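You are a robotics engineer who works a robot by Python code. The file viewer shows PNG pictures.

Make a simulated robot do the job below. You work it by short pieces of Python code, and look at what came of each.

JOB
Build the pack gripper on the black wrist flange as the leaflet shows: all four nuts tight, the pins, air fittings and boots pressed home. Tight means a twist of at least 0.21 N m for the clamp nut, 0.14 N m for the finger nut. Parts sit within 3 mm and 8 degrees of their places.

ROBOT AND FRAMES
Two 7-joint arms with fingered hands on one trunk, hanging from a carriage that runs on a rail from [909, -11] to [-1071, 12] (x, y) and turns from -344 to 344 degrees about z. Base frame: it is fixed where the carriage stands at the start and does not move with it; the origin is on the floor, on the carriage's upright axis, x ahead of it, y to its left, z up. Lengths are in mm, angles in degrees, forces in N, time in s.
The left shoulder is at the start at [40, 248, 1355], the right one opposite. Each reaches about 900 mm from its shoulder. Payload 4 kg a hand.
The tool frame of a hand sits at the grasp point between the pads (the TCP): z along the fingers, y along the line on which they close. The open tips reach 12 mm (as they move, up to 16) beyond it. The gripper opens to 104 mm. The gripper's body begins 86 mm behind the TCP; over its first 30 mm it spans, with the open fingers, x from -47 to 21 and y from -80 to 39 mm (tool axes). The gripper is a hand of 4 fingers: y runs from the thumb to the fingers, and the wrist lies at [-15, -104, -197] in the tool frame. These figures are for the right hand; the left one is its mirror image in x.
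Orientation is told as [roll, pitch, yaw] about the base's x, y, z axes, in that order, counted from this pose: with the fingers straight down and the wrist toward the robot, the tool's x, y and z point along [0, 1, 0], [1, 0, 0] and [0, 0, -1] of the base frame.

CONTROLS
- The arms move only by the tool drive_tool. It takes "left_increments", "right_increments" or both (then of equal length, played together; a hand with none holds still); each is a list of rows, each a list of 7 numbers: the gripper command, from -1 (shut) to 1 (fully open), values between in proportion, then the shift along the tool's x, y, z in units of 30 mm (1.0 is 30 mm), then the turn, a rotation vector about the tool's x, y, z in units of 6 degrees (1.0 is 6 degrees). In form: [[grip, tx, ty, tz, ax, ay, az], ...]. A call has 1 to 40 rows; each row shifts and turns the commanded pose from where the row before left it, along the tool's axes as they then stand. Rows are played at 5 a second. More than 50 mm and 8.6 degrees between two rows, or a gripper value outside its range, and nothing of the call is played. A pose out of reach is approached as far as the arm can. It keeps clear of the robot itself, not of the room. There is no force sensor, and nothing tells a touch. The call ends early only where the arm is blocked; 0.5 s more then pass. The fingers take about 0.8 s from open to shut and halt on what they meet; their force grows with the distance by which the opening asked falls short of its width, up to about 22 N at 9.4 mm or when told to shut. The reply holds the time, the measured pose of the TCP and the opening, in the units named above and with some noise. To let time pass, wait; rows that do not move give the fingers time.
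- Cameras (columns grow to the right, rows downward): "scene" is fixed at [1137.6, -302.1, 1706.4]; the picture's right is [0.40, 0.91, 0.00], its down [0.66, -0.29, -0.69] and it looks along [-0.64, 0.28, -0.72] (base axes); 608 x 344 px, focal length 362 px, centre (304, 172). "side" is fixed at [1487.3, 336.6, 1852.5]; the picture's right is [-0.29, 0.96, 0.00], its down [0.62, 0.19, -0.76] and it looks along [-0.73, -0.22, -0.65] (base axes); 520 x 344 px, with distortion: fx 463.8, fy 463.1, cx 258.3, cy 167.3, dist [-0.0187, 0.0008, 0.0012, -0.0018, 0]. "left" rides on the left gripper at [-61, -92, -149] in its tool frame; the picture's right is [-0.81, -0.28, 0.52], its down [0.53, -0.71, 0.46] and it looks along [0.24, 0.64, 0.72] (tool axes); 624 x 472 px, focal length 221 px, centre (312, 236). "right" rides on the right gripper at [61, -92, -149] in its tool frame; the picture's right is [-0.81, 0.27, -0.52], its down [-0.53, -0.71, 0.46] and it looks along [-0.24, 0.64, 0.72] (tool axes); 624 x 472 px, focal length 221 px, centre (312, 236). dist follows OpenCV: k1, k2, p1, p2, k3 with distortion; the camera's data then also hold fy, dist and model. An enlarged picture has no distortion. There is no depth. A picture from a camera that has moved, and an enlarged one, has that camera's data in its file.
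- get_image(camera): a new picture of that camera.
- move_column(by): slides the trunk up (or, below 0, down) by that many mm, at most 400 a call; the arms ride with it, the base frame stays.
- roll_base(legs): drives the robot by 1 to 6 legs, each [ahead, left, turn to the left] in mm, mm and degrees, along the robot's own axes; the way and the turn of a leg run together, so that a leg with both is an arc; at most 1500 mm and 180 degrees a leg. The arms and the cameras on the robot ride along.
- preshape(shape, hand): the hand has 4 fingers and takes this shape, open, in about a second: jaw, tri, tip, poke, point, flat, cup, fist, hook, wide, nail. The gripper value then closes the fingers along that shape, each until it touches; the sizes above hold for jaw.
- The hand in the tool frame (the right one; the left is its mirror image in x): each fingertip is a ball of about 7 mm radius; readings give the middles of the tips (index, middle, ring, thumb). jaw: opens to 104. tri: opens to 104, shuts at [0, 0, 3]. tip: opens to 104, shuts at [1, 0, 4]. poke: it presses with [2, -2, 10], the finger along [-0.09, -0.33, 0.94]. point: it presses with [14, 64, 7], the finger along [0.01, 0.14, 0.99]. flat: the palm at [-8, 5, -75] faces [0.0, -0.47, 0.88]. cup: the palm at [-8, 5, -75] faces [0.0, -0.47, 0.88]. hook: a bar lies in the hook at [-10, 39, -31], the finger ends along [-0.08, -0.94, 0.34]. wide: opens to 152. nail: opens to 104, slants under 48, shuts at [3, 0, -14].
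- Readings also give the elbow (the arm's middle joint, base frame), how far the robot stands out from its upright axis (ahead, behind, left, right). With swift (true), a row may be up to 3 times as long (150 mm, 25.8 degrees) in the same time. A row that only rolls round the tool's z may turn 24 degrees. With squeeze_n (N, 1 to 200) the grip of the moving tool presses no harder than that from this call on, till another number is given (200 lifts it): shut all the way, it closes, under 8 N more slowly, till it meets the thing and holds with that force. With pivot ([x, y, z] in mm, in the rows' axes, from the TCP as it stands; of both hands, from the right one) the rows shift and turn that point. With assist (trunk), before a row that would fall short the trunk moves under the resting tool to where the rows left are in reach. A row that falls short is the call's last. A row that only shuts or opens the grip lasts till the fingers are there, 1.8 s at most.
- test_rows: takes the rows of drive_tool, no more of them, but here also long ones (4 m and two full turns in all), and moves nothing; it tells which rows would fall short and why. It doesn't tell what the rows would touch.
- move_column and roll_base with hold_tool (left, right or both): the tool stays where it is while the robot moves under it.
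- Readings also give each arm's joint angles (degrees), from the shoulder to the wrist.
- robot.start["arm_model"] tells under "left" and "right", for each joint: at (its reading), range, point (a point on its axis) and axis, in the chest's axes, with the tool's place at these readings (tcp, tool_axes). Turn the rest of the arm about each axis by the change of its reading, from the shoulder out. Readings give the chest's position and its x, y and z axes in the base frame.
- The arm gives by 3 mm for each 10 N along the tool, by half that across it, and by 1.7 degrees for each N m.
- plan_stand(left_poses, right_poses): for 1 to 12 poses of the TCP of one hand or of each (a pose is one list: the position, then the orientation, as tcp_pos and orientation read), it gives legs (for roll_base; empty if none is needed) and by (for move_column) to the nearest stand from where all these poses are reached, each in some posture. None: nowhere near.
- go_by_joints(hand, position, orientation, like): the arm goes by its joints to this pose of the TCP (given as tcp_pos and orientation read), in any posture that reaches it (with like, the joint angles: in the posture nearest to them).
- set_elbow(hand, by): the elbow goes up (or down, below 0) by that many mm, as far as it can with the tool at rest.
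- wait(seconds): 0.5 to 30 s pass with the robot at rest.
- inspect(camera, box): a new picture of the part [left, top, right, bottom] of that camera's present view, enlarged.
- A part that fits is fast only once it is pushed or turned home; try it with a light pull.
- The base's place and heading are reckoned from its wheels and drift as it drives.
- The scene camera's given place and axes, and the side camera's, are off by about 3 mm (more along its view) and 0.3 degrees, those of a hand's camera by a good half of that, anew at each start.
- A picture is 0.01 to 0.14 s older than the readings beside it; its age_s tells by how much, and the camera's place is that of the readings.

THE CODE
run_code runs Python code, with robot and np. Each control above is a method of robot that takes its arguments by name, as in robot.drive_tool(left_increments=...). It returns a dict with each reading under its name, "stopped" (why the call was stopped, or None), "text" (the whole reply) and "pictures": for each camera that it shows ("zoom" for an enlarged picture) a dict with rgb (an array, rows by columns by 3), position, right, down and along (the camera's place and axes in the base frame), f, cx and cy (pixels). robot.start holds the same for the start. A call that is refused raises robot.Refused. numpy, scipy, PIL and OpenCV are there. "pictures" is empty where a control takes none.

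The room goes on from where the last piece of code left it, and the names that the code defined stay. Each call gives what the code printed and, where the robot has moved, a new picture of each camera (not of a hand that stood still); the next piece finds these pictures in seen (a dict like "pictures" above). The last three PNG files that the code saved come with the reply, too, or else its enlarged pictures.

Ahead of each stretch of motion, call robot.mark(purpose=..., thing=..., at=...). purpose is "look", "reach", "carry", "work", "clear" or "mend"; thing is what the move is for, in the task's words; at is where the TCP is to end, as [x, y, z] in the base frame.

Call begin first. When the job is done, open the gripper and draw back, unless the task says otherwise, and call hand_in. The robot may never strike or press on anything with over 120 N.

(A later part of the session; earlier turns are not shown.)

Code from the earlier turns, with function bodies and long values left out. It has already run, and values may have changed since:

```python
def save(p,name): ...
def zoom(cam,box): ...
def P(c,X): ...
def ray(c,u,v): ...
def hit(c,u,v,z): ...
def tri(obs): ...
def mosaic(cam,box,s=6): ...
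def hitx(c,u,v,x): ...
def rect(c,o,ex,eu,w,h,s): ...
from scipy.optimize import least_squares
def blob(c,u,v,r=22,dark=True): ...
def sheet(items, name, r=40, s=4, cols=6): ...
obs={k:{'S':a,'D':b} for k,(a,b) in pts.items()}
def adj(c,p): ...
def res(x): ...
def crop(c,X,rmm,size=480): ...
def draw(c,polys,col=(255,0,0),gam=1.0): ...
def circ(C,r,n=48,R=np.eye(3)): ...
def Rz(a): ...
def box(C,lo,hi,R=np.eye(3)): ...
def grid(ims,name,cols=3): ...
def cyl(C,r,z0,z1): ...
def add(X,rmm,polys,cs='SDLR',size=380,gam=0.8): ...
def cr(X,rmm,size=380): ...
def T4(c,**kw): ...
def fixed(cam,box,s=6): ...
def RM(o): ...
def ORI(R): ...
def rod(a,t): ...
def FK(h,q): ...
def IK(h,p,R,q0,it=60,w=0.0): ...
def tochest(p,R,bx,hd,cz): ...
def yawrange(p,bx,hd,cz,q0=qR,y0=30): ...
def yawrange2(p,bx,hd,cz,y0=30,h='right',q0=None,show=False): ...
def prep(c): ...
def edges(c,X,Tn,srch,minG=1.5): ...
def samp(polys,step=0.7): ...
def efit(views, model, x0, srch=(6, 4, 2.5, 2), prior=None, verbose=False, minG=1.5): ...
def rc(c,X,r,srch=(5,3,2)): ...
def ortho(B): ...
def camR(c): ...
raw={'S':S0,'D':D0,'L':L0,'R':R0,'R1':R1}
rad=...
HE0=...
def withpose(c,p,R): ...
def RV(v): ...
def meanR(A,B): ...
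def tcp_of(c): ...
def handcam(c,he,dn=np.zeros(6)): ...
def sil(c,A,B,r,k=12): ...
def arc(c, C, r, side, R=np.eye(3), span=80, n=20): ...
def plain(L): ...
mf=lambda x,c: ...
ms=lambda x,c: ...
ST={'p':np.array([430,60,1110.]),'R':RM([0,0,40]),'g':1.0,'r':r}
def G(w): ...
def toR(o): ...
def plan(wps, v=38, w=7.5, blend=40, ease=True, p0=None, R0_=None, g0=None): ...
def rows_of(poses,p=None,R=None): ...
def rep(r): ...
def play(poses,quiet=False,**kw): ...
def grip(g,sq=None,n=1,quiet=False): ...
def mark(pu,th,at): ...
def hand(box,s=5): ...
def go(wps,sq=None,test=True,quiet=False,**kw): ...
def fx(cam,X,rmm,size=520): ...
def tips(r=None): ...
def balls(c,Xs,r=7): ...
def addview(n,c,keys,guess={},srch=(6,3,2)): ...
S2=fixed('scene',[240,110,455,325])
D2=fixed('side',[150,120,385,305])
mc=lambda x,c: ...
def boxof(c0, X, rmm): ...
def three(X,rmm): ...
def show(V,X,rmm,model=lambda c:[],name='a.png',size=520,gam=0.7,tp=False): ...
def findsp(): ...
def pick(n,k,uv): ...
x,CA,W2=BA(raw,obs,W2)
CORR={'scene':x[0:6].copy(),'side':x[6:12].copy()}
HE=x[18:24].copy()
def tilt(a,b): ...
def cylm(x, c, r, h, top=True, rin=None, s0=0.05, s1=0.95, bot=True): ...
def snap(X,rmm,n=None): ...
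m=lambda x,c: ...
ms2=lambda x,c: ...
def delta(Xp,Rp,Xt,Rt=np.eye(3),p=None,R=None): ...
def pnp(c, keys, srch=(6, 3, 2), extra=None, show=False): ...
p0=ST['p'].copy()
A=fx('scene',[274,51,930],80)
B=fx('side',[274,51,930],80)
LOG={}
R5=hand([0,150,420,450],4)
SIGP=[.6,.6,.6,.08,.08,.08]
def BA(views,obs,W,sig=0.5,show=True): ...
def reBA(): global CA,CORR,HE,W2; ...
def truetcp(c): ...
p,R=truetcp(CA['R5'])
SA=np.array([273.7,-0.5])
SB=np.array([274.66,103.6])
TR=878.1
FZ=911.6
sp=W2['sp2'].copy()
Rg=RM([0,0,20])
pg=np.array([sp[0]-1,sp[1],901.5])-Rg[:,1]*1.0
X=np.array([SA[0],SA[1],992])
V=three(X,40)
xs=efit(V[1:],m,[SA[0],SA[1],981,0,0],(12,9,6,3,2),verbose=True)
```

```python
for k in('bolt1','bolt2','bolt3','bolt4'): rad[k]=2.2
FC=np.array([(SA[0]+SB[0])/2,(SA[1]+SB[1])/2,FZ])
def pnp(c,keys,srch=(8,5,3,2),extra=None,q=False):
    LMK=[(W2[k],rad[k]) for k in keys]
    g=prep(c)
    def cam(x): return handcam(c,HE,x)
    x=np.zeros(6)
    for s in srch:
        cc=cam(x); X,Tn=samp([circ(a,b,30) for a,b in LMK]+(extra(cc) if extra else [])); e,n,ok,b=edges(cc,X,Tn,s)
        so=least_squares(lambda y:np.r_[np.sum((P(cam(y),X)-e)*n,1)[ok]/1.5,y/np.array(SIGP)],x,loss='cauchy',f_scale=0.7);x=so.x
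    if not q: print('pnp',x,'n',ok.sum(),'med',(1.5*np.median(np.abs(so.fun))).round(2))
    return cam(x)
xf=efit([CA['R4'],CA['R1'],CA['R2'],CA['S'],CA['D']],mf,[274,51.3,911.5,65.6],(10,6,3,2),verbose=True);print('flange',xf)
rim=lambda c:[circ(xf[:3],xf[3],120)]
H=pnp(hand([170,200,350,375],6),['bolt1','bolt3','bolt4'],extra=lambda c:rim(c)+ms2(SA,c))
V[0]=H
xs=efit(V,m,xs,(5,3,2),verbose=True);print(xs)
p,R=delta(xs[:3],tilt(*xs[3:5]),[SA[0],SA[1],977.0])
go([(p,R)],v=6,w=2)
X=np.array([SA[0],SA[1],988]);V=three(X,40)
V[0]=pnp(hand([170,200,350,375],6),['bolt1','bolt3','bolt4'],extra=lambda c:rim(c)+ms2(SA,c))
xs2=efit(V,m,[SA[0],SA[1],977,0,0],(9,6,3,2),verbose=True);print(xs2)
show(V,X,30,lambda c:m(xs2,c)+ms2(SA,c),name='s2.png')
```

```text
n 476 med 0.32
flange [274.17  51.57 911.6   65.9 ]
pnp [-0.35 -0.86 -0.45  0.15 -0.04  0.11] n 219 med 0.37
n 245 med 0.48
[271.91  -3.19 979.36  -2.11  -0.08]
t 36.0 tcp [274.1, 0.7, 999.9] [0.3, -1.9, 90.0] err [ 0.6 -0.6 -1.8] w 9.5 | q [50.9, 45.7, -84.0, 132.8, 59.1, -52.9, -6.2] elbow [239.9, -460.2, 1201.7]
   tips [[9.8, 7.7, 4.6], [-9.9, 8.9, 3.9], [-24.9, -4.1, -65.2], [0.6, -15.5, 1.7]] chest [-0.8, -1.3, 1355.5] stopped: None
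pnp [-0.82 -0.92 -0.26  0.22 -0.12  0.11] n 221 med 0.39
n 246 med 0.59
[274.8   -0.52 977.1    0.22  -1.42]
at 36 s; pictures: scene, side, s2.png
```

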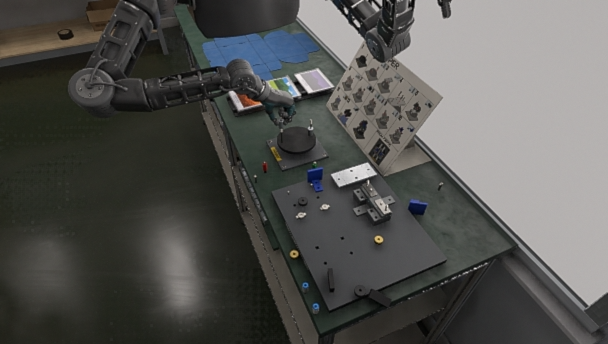

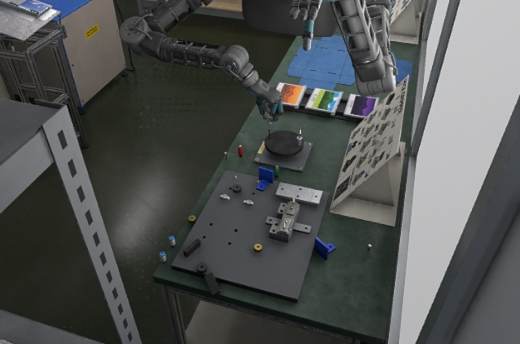

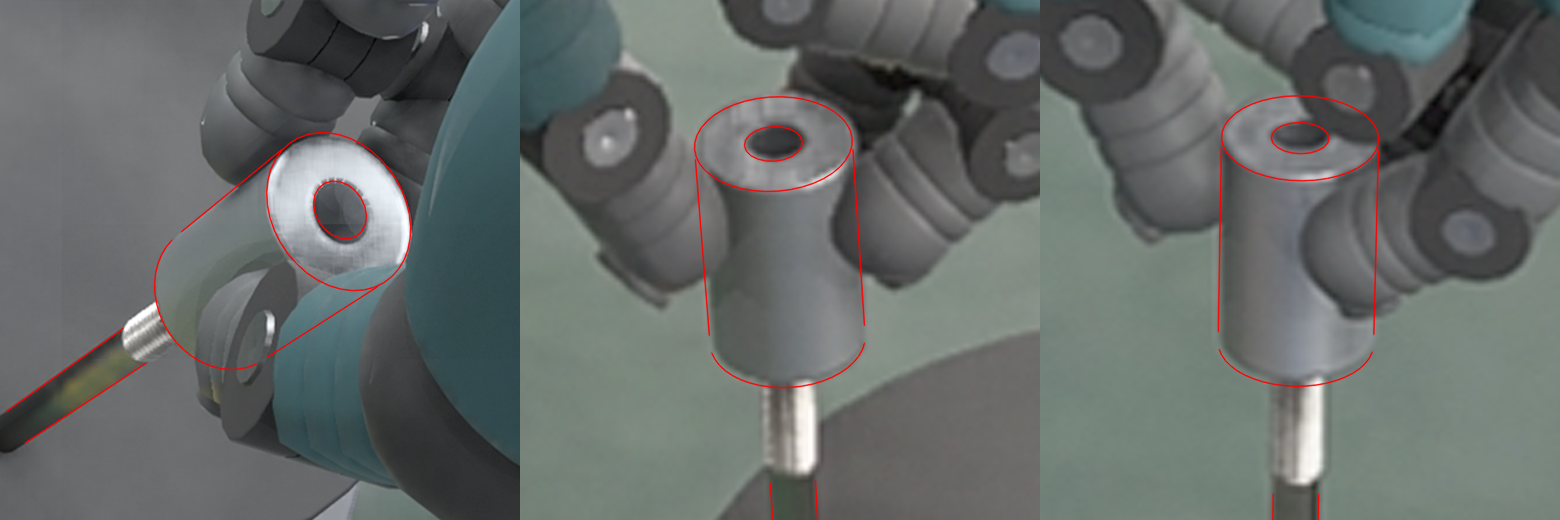

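```python
xa=efit(V[1:],m,xs2,(4,3,2),verbose=True);print(xa, efit(V[1:],ms2,SA,(3,2)))
xm=(xa+xs2)/2
p,R=delta(xm[:3],tilt(*xm[3:5]),[SA[0],SA[1],xm[2]])
go([(p-[0,0,2],R),(p-[0,0,14],R)],v=6,w=2)
X=np.array([SA[0],SA[1],975]);V=[fx('scene',X,35),fx('side',X,35)]
xs3=efit(V,m,[SA[0],SA[1],963.5,0,0],(6,3,2),verbose=True);print(xs3)
show(V,X,28,lambda c:m(xs3,c)+ms2(SA,c),name='s1.png')
```

```text
n 195 med 0.35
[274.71  -0.22 977.84   0.05   0.56] [273.79  -0.54]
t 37.1 tcp [273.3, 2.5, 988.7] [0.3, -1.9, 89.9] err [0.6 1.3 1. ] w 9.5 | q [49.6, 45.4, -84.9, 131.7, 57.4, -51.7, -6.7] elbow [231.9, -457.4, 1194.9]
   tips [[9.8, 7.7, 4.6], [-9.9, 8.9, 3.9], [-24.9, -4.1, -65.2], [0.6, -15.5, 1.7]] chest [-0.8, -1.3, 1355.5] stopped: None
n 189 med 0.39
[273.01   0.14 964.17  -0.25   0.47]
at 37 s; pictures: scene, right, side, s1.png
```

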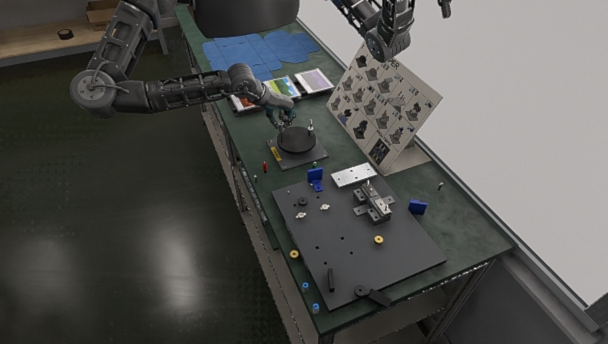

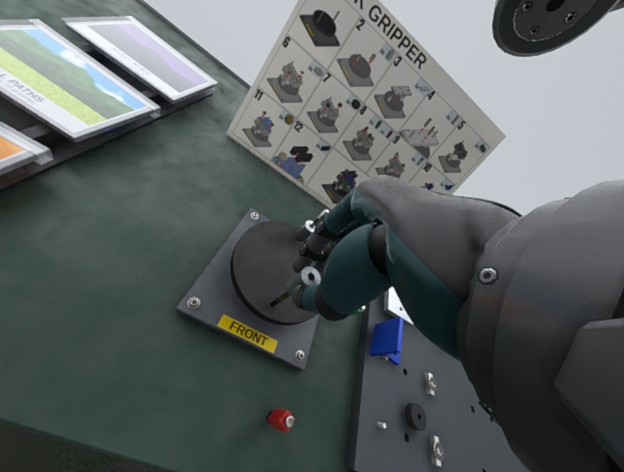

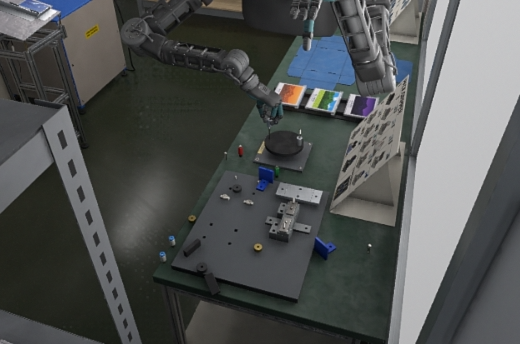

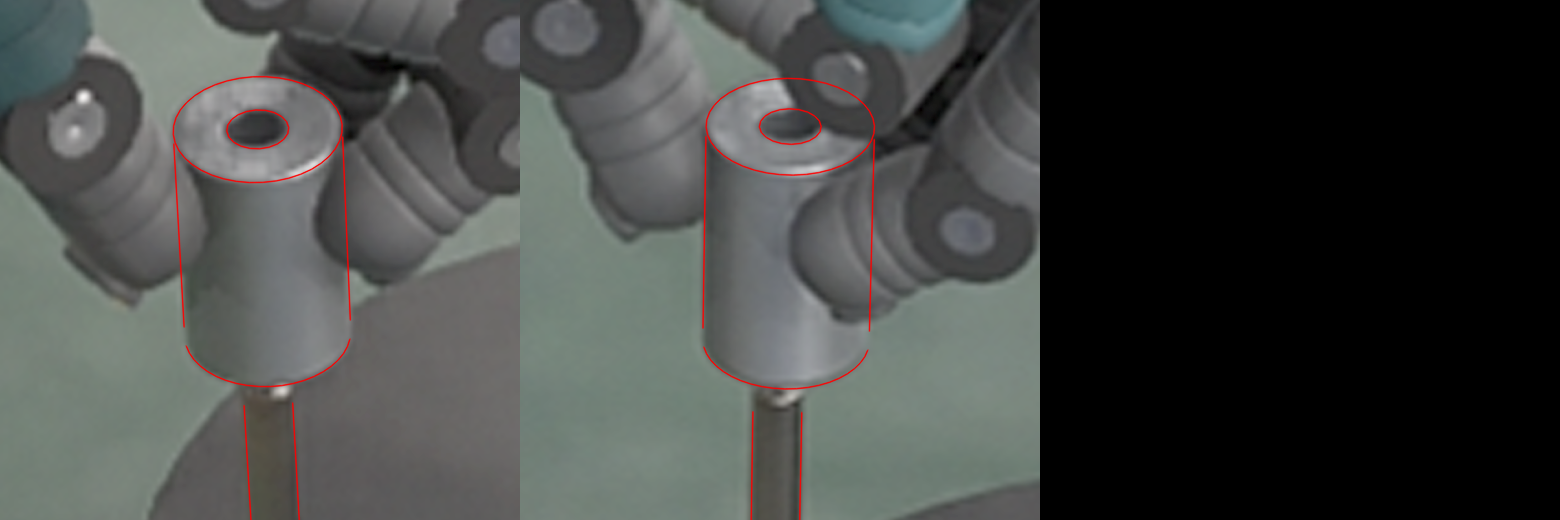

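```python
pT,RT=CA['R2']['tcpm']
for k,a,b in [('midPIP',(626,256),(889,283)),('midDIP',(599,289),(878,312)),('ringPIP',(562,268),(825,267)),('ringDIP',(514,241),(811,228)),('midMCP',(608,168),(891,189)),('ringMCP',(590,194),(846,197))]:
    X,rs=tri([(S2,*a),(D2,*b)]);print(k,RT.T@(X-pT),rs)
d=ray(S2,473,228);dl=RT.T@d;o=RT.T@(S2['position']-pT);print('thumbIP',o+dl*(-8-o[0])/dl[0])
d=ray(S2,468,172);dl=RT.T@d;print('thumbMP',o+dl*(0-o[0])/dl[0])
def rectp(C,R,x0,x1,y0,y1,z,k=20):
    q=np.array([[x0,y0,z],[x1,y0,z],[x1,y1,z],[x0,y1,z],[x0,y0,z]],float); return (np.asarray(C,float)+q@R.T,k)
def pose6(x): return np.array(x[:3]),RV([x[3],x[4],0])@Rz(x[5])
def mp0(x,c):
    R=Rz(x[3]);C=x[:3];return [rectp(C,R,-x[4],x[4],-x[5],x[5],0)]+[circ(C+R@np.array(h),r_,24) for h,r_ in(([0,52,0],3.5),([0,-52,0],3.5),([16,0,0],4.25),([-16,0,0],4.25))]
VV=[CA[n] for n in('S','D','L','R1')]
xp=efit(VV,mp0,[485.5,154.5,896.6,-0.6,28,66],(12,8,4,2),verbose=True);print('plate',xp)
def edge(C,R,a,b,k=15): return (np.asarray(C,float)+np.array([a,b],float)@R.T,k)
ims=[]
C=xp[:3];R=Rz(xp[3])
for n in ('S','D','R4'): ims.append(draw(crop(CA[n],C,80,560),box(C,[-xp[4],-xp[5],-10],[xp[4],xp[5],0],R),gam=0.8))
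BC=(W2['b_h1']+W2['b_h2'])/2;BC[2]=TR;print('body',BC,W2['b_h1'],W2['b_f1'],W2['b_s1'],W2['b_st1'])
RB=Rz(-0.55)
def bodym(C,R):
    L=box(C,[-60,-15,0],[60,15,36],R)+box(C,[-14,-62,0],[14,62,9],R)
    for s in(1,-1):
        L+=box(C,[s*18,-38,0],[s*60,-15,27],R)+box(C,[s*10,-11,36],[s*58,11,41],R)
        for h,r_ in(([s*50,0,65],3),([s*28.5,0,48],3),([s*51,-28,27],4.2),([0,s*52,9],3.5)): L.append(circ(C+R@np.array(h),r_,20,R))
    return L
for n in ('S','D','R5'): ims.append(draw(crop(CA[n],BC+[0,0,25],80,560),bodym(BC,RB),gam=0.8))
grid(ims,'s2.png',3)
```

```text
midPIP [-16.31  52.35 -35.98] [0.15 0.15]
midDIP [-13.01  39.24  -5.37] [0.2 0.2]
ringPIP [-36.78  24.98 -35.13] [0.69 0.69]
ringDIP [-28.32  -3.57 -36.76] [0.82 0.82]
midMCP [ -8.26  36.81 -82.6 ] [0.45 0.45]
ringMCP [-33.14  35.05 -85.46] [0.32 0.32]
thumbIP [ -8.   -32.58 -20.13]
thumbMP [  0.   -39.1  -50.36]
n 700 med 0.2
plate [485.38 154.42 896.08  -0.61  28.01  66.  ]
body [610.39 153.11 878.1 ] [609.81 101.12 886.39] [559.13 125.57 904.17] [583.01 125.42 904.39] [560.28 153.6  942.39]
at 37 s; pictures: s2.png
```

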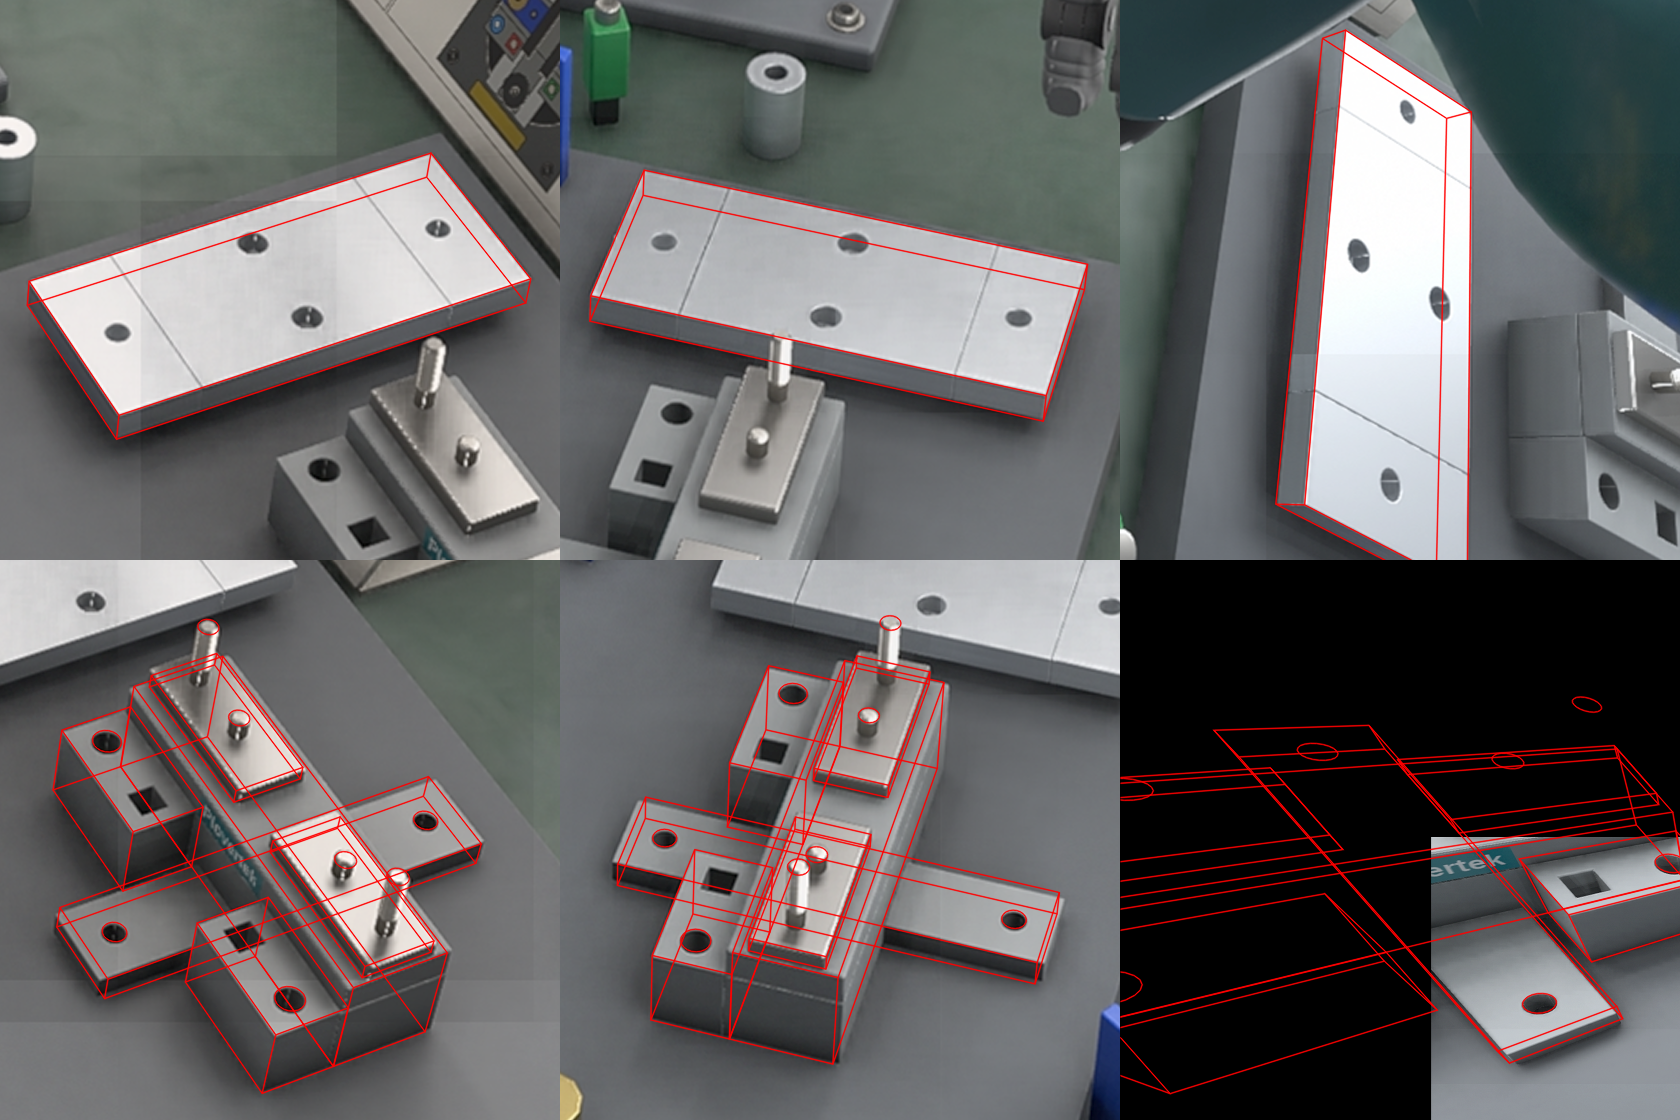

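```python
go([(ST['p']-[-0.5,0.5,51.6],)],v=14,quiet=True)
mark('clear','second spacer',ST['p']+[0,0,70])
grip(G(34),quiet=True)
p0=ST['p'].copy(); PC=xp[:3].copy()
wps=[(p0+[0,0,30],),(p0+[5,0,85],85,G(36)),([PC[0]-1,PC[1],1000],-0.6,G(68)),([PC[0]-1,PC[1],935],-0.6)]
poses=plan(wps,blend=30)
print(robot.test_rows(right_increments=rows_of(poses))['text'])
more=poses[-1:]+[(np.array([PC[0],PC[1],895]),RM([0,0,-0.6]),-1),(np.array([PC[0],PC[1],1000]),RM([0,0,-0.6]),-1),(np.array([274,51.6,1000]),RM([0,0,-0.6]),-1),(np.array([274,51.6,948]),RM([0,0,-0.6]),-1)]
print(robot.test_rows(right_increments=rows_of(poses[::3]+more))['text'])
```

```text
every row is in reach
right fingertips at the last pose, as now bent (base frame): [[509.0, 163.0, 931.0], [508.0, 146.0, 931.0], [477.0, 130.0, 991.0], [460.0, 155.0, 932.0]]
every row is in reach
right fingertips at the last pose, as now bent (base frame): [[298.0, 60.0, 944.0], [298.0, 43.0, 944.0], [267.0, 27.0, 1004.0], [249.0, 52.0, 945.0]]
at 40 s; pictures: scene, right, side
```

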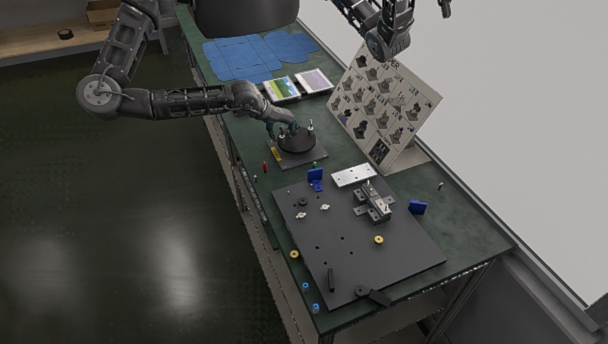

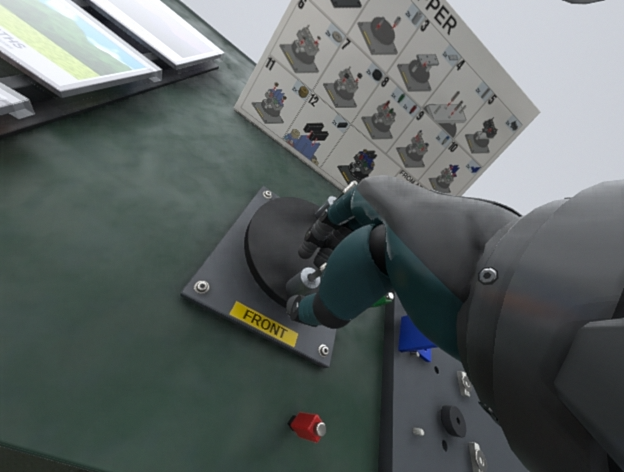

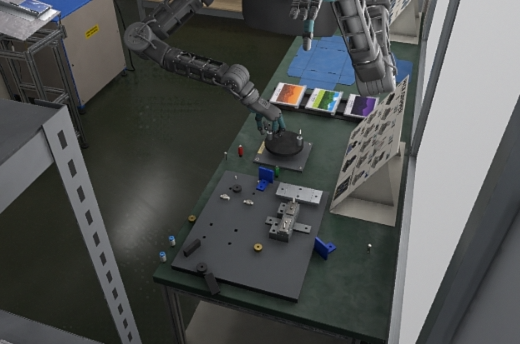

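```python
mark('reach','plate',[PC[0],PC[1],895])
play(poses)
X=PC.copy();V=three(X,80)
show(V,X,80,lambda c:box(PC,[-28,-66,-10],[28,66,0],Rz(-0.6)),name='s1.png',tp=True)
```

```text
t 43.8 tcp [483.6, 153.9, 934.7] [-0.2, 0.2, -0.6] err [-0.8 -0.5 -0.3] w 67.3 | q [52.9, -2.8, -85.7, 78.8, 15.9, -83.5, 84.0] elbow [299.6, -202.1, 1158.4]
   tips [[8.7, 40.8, 3.5], [-8.4, 41.4, 3.4], [-24.9, -7.1, -55.0], [-0.1, -40.9, 2.6]] chest [0.3, 0.8, 1355.5] stopped: None
at 44 s; pictures: scene, right, side, s1.png
```

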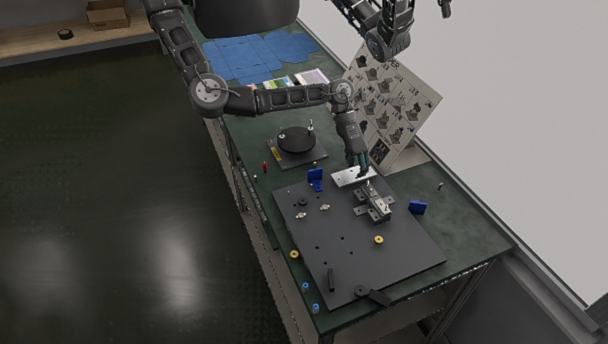

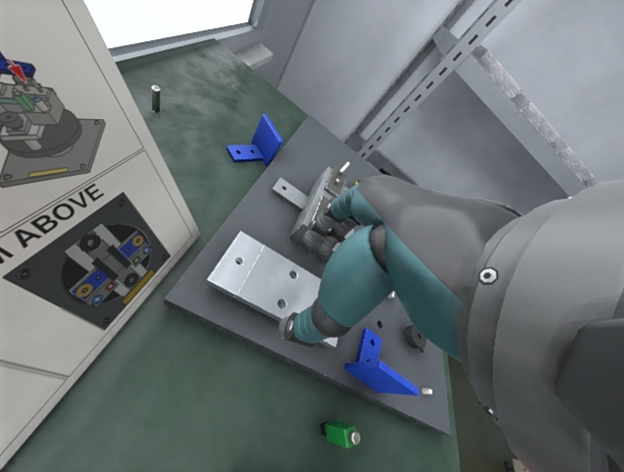

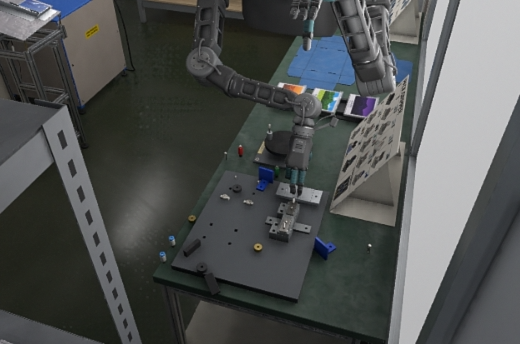

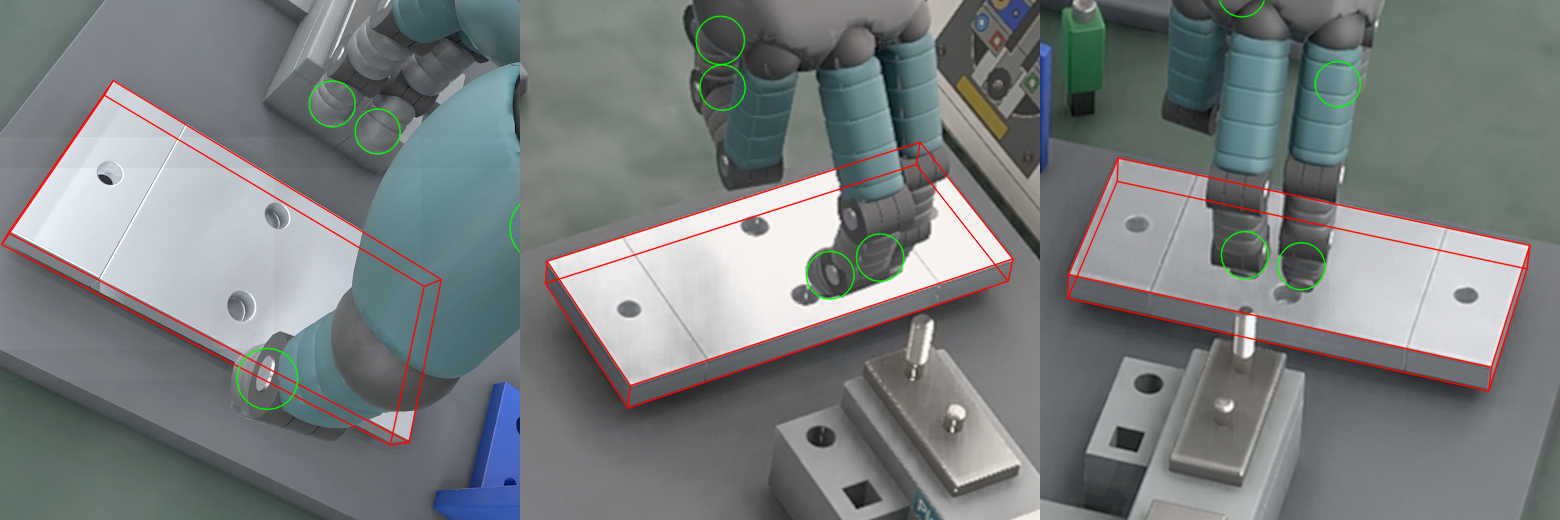

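```python
R6=hand([130,70,450,460],4); LOG['R6']=(ST['p'].copy(),ST['R'].copy())
it=addview('R6',R6,['pl_h2','pl_p1','pl_p2','b_h2','hole2','f1_h1','f1_h2'])
uv,r2=rc(R6,W2['green_top'],3.85,(6,3,2));pick('R6','green_top',uv);it.append((R6,*uv,'g'))
print();reBA();sheet(it,'s1.png',r=30,s=3)
p,R=truetcp(CA['R6']);print('true',p,ORI(R),'cmd',ST['p'])
xp=efit([CA[n] for n in('S','D','L','R1')],mp0,xp,(4,2),verbose=True);print('plate',xp);PC=xp[:3].copy()
SA=W2['studA'][:2].copy();SB=W2['studB'][:2].copy();FC=np.r_[(SA+SB)/2,FZ];FY=np.degrees(np.arctan2(-(SB-SA)[0],(SB-SA)[1]));print(FC,FY)
pg=np.array([PC[0],PC[1],PC[2]-5+3.3])-(p-ST['p'])*[1,1,0]*0.7
go([(pg,-0.6)],v=20,quiet=True)
grip(-1,sq=18)
X=PC.copy();V=three(X,80)
show(V,X,80,lambda c:box(PC,[-28,-66,-10],[28,66,0],Rz(-0.6)),name='s2.png',tp=True)
```

```text
pl_h2 [ 0.8 -2.1] 3.6 | pl_p1 [ 0.  -1.8] 4.35 | pl_p2 [-0.1 -1.2] 4.33 | b_h2 [0.1 0.2] 3.41 | hole2 [ 0.2 -1.2] 4.58 | f1_h1 [0.2 1.5] 3.91 | f1_h2 [ 0.3 -1.9] 3.44 | 
S [-2.67 -0.88  1.39  0.03  0.21 -0.1 ]
D [ 0.47  1.76  0.18 -0.1  -0.03  0.08]
L [-0.05  0.16 -0.31 -0.09 -0.2  -0.11]
HE [-1.62 -0.28  0.21 -0.15  0.03  0.01]
R [ 0.58  0.02 -0.25  0.   -0.04  0.02]
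R1 [-0.7   0.63 -0.01  0.15  0.04 -0.01]
R2 [ 0.13  0.29  0.88 -0.08 -0.06  0.02]
c1 [ 0.02 -0.89 -0.26 -0.   -0.    0.  ]
R3 [-0.02  0.03 -0.28  0.04  0.   -0.03]
R4 [ 0.31  0.09  0.72 -0.01 -0.04  0.04]
R5 [-0.01 -0.31 -0.89 -0.07  0.03 -0.07]
R6 [-0.28 -0.05  0.19  0.05 -0.01  0.04]
{'S': 0.37, 'D': 0.41, 'L': 0.32, 'R': 0.5, 'R1': 0.28, 'R2': 0.27, 'c1': 0.05, 'R3': 0.14, 'R4': 0.16, 'R5': 0.45, 'R6': 0.2}
sd he [0.56 0.56 1.13 0.07 0.06 0.07]
studA [273.85  -0.66 974.59]
studB [274.87 103.56 973.89]
hole1 [511.23 -56.18 878.15]
hole4 [718.99  16.66 878.27]
true [483.45 154.56 935.41] [-0.07  0.21 -0.54] cmd [484.38 154.42 935.  ]
n 700 med 0.21
plate [485.54 154.18 896.1   -0.63  28.01  65.99]
[274.36  51.45 911.6 ] -0.5586580516274029
t 46.7 tcp [487.7, 154.5, 894.3] [-0.1, 0.2, -0.6] err [ 1.5  0.4 -0.1] w 48.7 | q [51.0, -3.9, -88.1, 73.0, 14.4, -78.1, 85.4] elbow [290.1, -194.7, 1150.9]
   tips [[9.5, 32.5, 3.5], [-9.0, 31.6, 4.0], [-25.5, -7.1, -60.9], [0.3, -33.5, 3.5]] chest [-0.2, 0.3, 1354.8] stopped: None
at 47 s; pictures: scene, right, side, s1.png, s2.png
```

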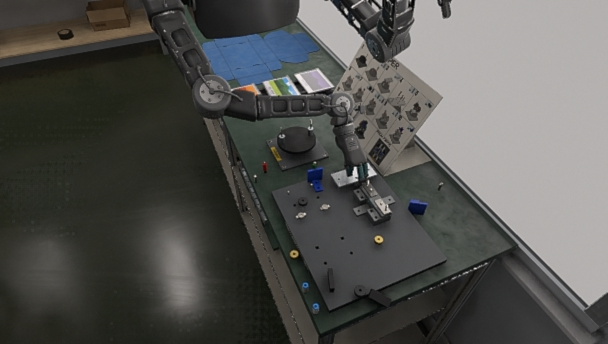

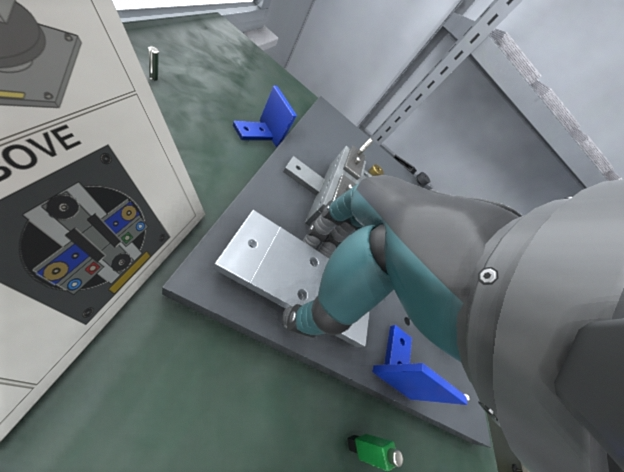

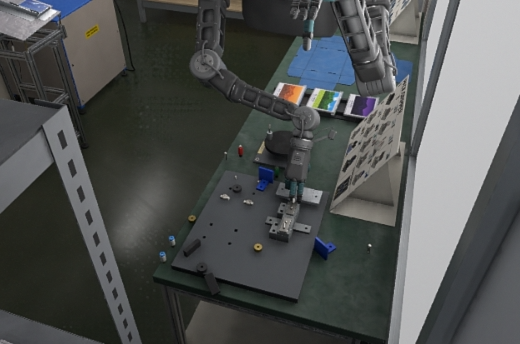

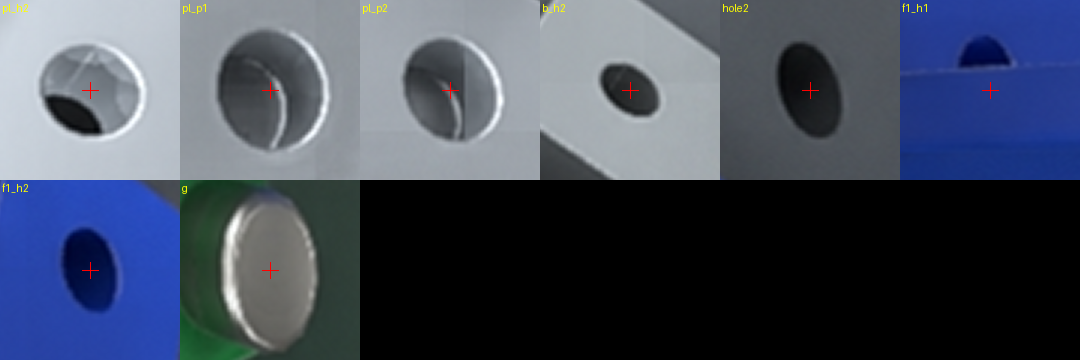

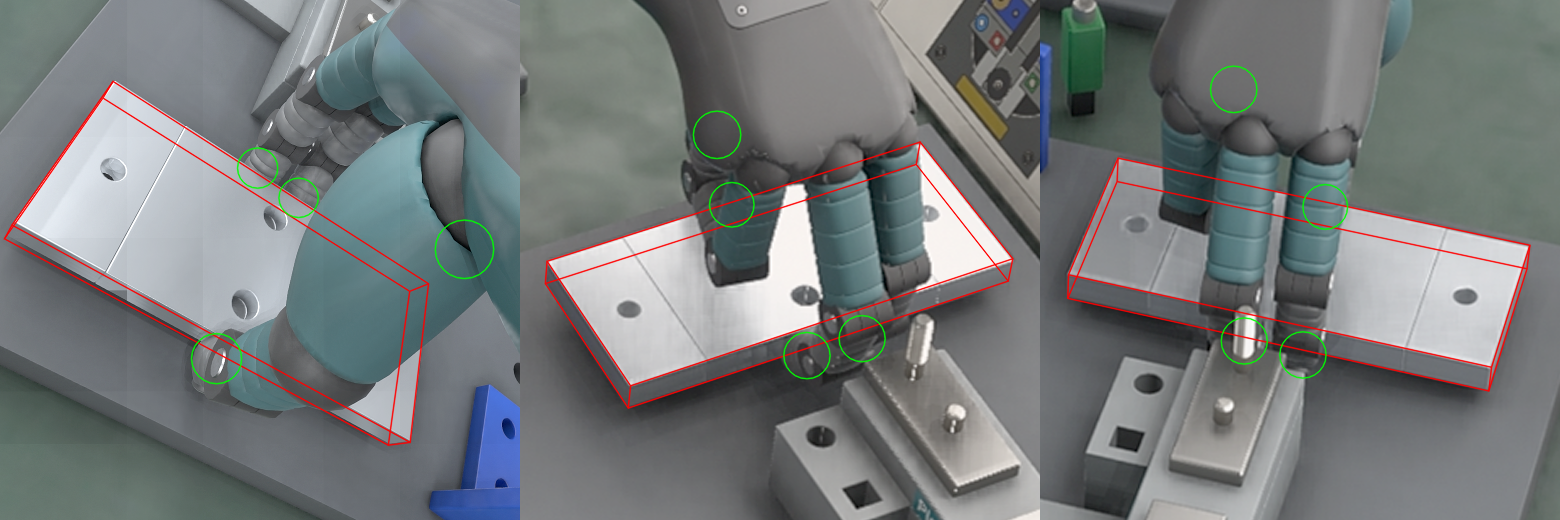

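```python
obs['f1_h1'].pop('R6')
mark('carry','plate',[FC[0],FC[1],948])
p0=ST['p'].copy()
go([(p0+[0,0,40],),(p0+[-30,-15,115],),([FC[0]+25,FC[1]+10,1012],),([FC[0]+0.5,FC[1],992],)],v=30)
def mplate(x,c):
    C,R=pose6(x); L=[rectp(C,R,-28,28,-66,66,0)]+[circ(C+R@np.array(h),r_,24,R) for h,r_ in(([0,52,0],3.5),([0,-52,0],3.5),([16,0,0],4.25),([-16,0,0],4.25))]
    v=R.T@(c['position']-C)
    sx=np.sign(v[0]);sy=np.sign(v[1])
    if abs(v[0])>60: L.append(edge(C,R,[28*sx,-66,-10],[28*sx,66,-10],25))
    if abs(v[1])>100: L.append(edge(C,R,[-28,66*sy,-10],[28,66*sy,-10],15))
    return L
X=np.array([FC[0],FC[1],985]);V=three(X,85)
xq=efit(V,mplate,[FC[0],FC[1],994,0,0,-0.6],(14,9,6,3,2),verbose=True);print(xq)
show(V,X,80,lambda c:mplate(xq,c)+[circ(W2['studA'],2),circ(W2['studB'],2)],name='s2.png',size=560)
save(hand([0,100,624,472],2.5),'s1.png')
```

```text
t 49.8 tcp [274.6, 51.4, 993.7] [-0.1, 0.2, -0.6] err [-0.3 -0.1  1.7] w 47.7 | q [46.0, 13.7, -94.7, 127.6, 8.8, -113.3, 98.6] elbow [269.4, -295.5, 1129.3]
   tips [[9.5, 32.5, 3.5], [-9.0, 31.6, 4.0], [-25.1, -4.3, -65.1], [0.4, -32.7, 3.3]] chest [-1.3, 0.8, 1355.9] stopped: None
Traceback (most recent call last):
  File "code41", line 14, in <module>
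    xq=efit(V,mplate,[FC[0],FC[1],994,0,0,-0.6],(14,9,6,3,2),verbose=True);print(xq)
  File "code17", line 44, in efit
    so=least_squares(f,x,loss='cauchy',f_scale=0.7,diff_step=None); x=so.x
  File "code17", line 41, in f
    X,_=samp(model(y,c)); o.append((np.sum((P(c,X)-e)*n,1)*np.minimum(1,b/6)**.5/c.get('k',1))[ok])
                                            ~~~~~~^~
ValueError: operands could not be broadcast together with shapes (176,2) (201,2)
at 50 s; pictures: scene, right, side, 444_zoom.png, 445_zoom.png, 446_zoom.png
```

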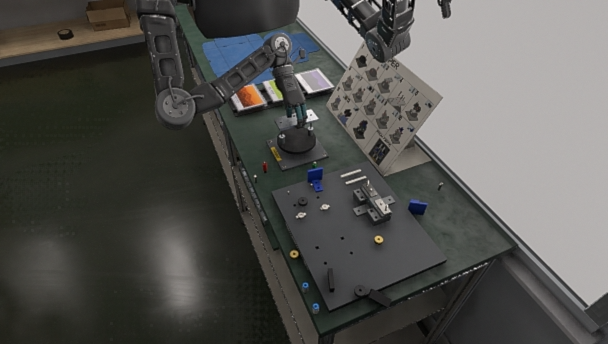

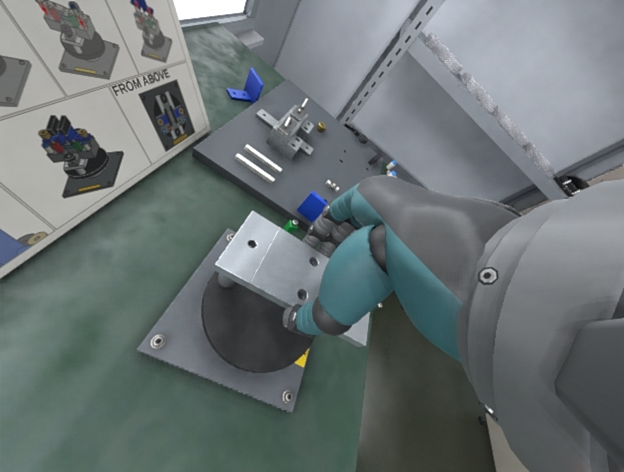

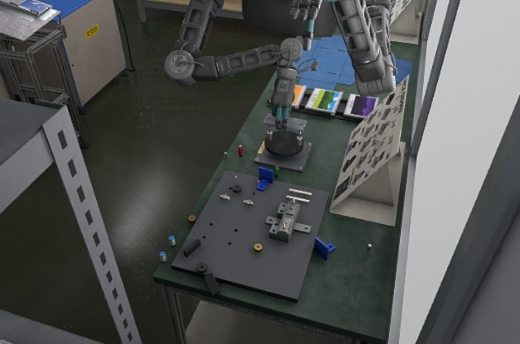

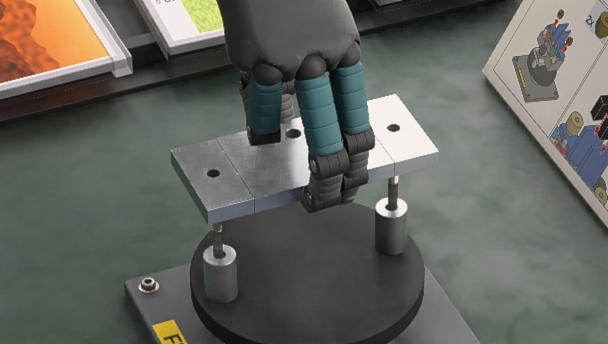

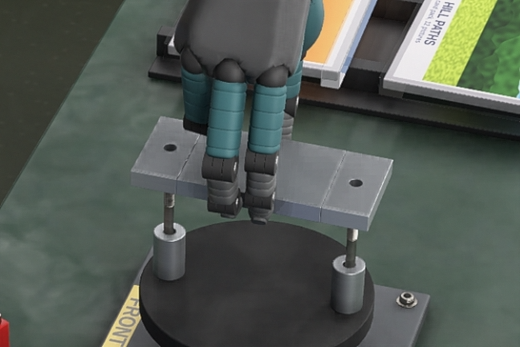

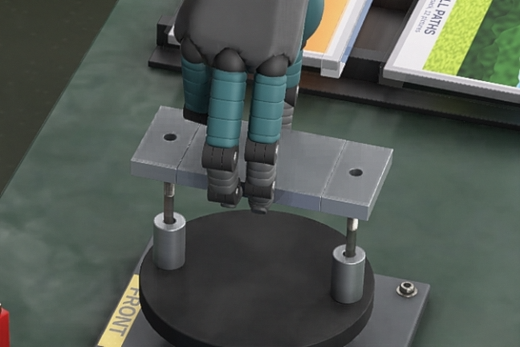

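```python
def mplate(x,c):
    C,R=pose6(x); L=[rectp(C,R,-28,28,-66,66,0)]+[circ(C+R@np.array(h),r_,24,R) for h,r_ in(([0,52,0],3.5),([0,-52,0],3.5),([16,0,0],4.25),([-16,0,0],4.25))]
    v=c['position']-FC
    sx=np.sign(v[0]);sy=np.sign(v[1])
    if abs(v[0])>60: L.append(edge(C,R,[28*sx,-66,-10],[28*sx,66,-10],25))
    if abs(v[1])>100: L.append(edge(C,R,[-28,66*sy,-10],[28,66*sy,-10],15))
    return L
xf=efit([CA['R4'],CA['R1'],CA['R2'],CA['S'],CA['D']],mf,[274,51.3,911.5,65.6],(10,6,3,2));print('flange',xf)
H=hand([130,130,400,420],5)
V[0]=pnp(H,['bolt3','bolt4','bolt2','b_h1','b_h2'],extra=rim)
xq=efit(V[1:],mplate,[FC[0],FC[1],994,0,0,-0.6],(14,9,6,3,2),verbose=True);print(xq)
xq=efit(V,mplate,xq,(8,5,3,2),verbose=True);print(xq)
show(V,X,80,lambda c:mplate(xq,c)+[circ(W2['studA'],2),circ(W2['studB'],2)]+rim(c),name='s2.png',size=560)
```

```text
flange [274.34  51.41 911.68  65.9 ]
pnp [-0.63  0.57  0.01  0.16 -0.09  0.02] n 178 med 0.42
n 386 med 0.35
[273.82  51.37 995.    -0.79  -0.1   -0.57]
n 531 med 0.4
[273.92  51.35 994.99  -0.67  -0.01  -0.69]
at 50 s; pictures: s2.png
```

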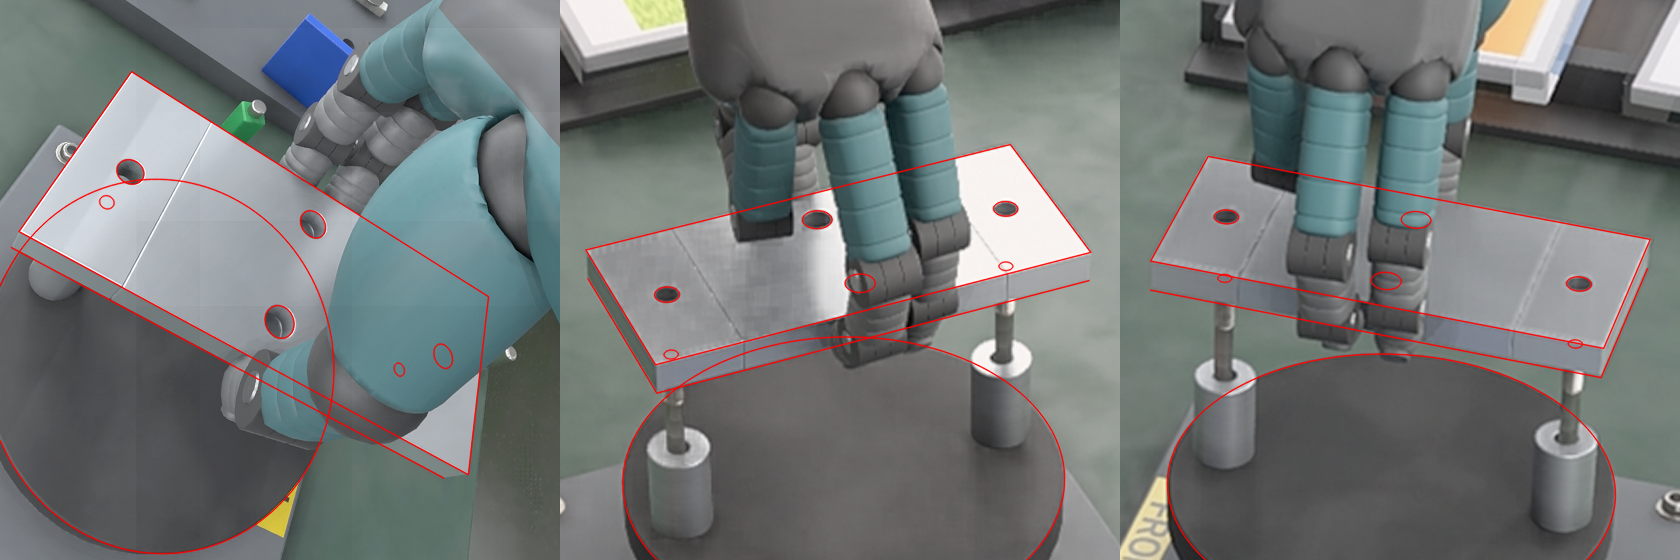

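```python
C,R=pose6(xq)
p,R=delta(C,R,[FC[0],FC[1],986.5],Rz(FY))
go([(p,R)],v=6,w=2)
V=[fx('scene',X,85),fx('side',X,85)]
xq2=efit(V,mplate,[FC[0],FC[1],986.5,0,0,FY],(6,3,2),verbose=True);print(xq2)
C,R=pose6(xq2); print('holes-studs',(C+R@[0,-52,-10])[:2]-SA,(C+R@[0,52,-10])[:2]-SB)
show(V,X,80,lambda c:mplate(xq2,c),name='s1.png',size=560)
```

```text
t 50.8 tcp [274.8, 51.5, 984.2] [0.4, 0.1, -0.5] err [-0.5 -0.1  0.7] w 47.7 | q [46.2, 14.2, -96.0, 127.0, 8.3, -111.7, 99.7] elbow [270.1, -296.8, 1129.7]
   tips [[9.5, 32.5, 3.5], [-9.0, 31.6, 4.0], [-25.1, -4.3, -65.1], [0.4, -32.7, 3.3]] chest [-0.6, -1.2, 1353.2] stopped: None
n 390 med 0.33
[273.97  51.19 985.94  -0.39  -0.17  -0.6 ]
holes-studs [-0.4  -0.22] [-0.33 -0.44]
at 51 s; pictures: scene, right, side, s1.png
```

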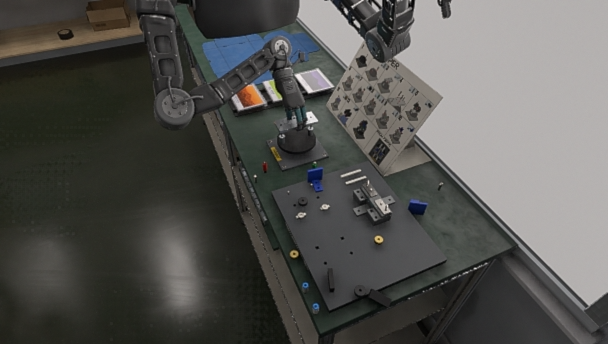

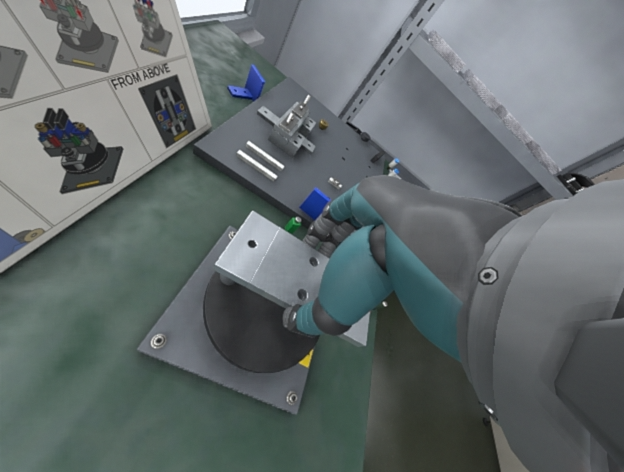

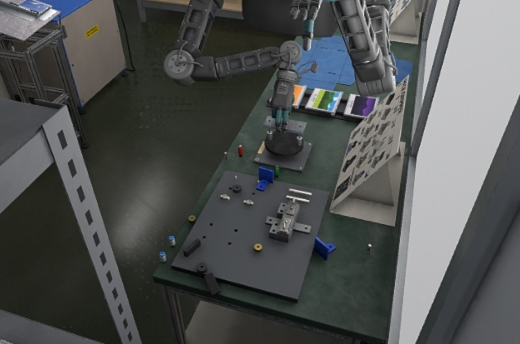

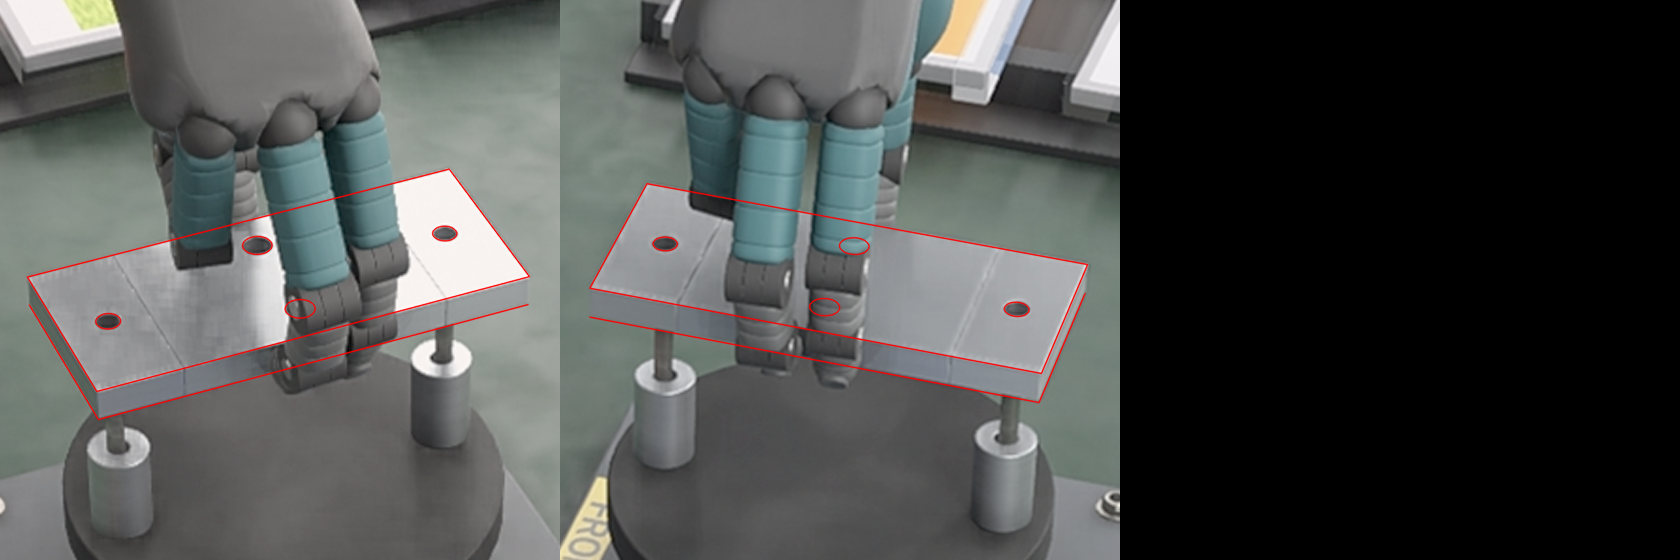

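```python
p,R=delta(C,R,[FC[0],FC[1],985.9],Rz(FY))
go([(p-[0,0,1.5],R),(p-[0,0,15],R)],v=5,w=2)
V=[fx('scene',X,85),fx('side',X,85)]
xq3=efit(V,mplate,[FC[0],FC[1],971,0,0,FY],(9,6,3,2),verbose=True);print(xq3)
show(V,X-[0,0,15],80,lambda c:mplate(xq3,c),name='s2.png',size=560)
```

```text
t 52.2 tcp [275.9, 52.2, 969.2] [1.1, 0.3, -0.7] err [0.2 0.3 0.7] w 47.7 | q [45.2, 15.1, -97.0, 125.6, 6.9, -108.9, 100.3] elbow [265.9, -305.4, 1122.9]
   tips [[9.5, 32.5, 3.5], [-9.0, 31.6, 4.0], [-25.1, -4.3, -65.1], [0.4, -32.7, 3.3]] chest [-0.7, -1.1, 1353.2] stopped: None
n 358 med 0.38
[274.84  51.92 970.01   0.33   0.13  -0.53]
at 52 s; pictures: scene, right, side, s2.png
```

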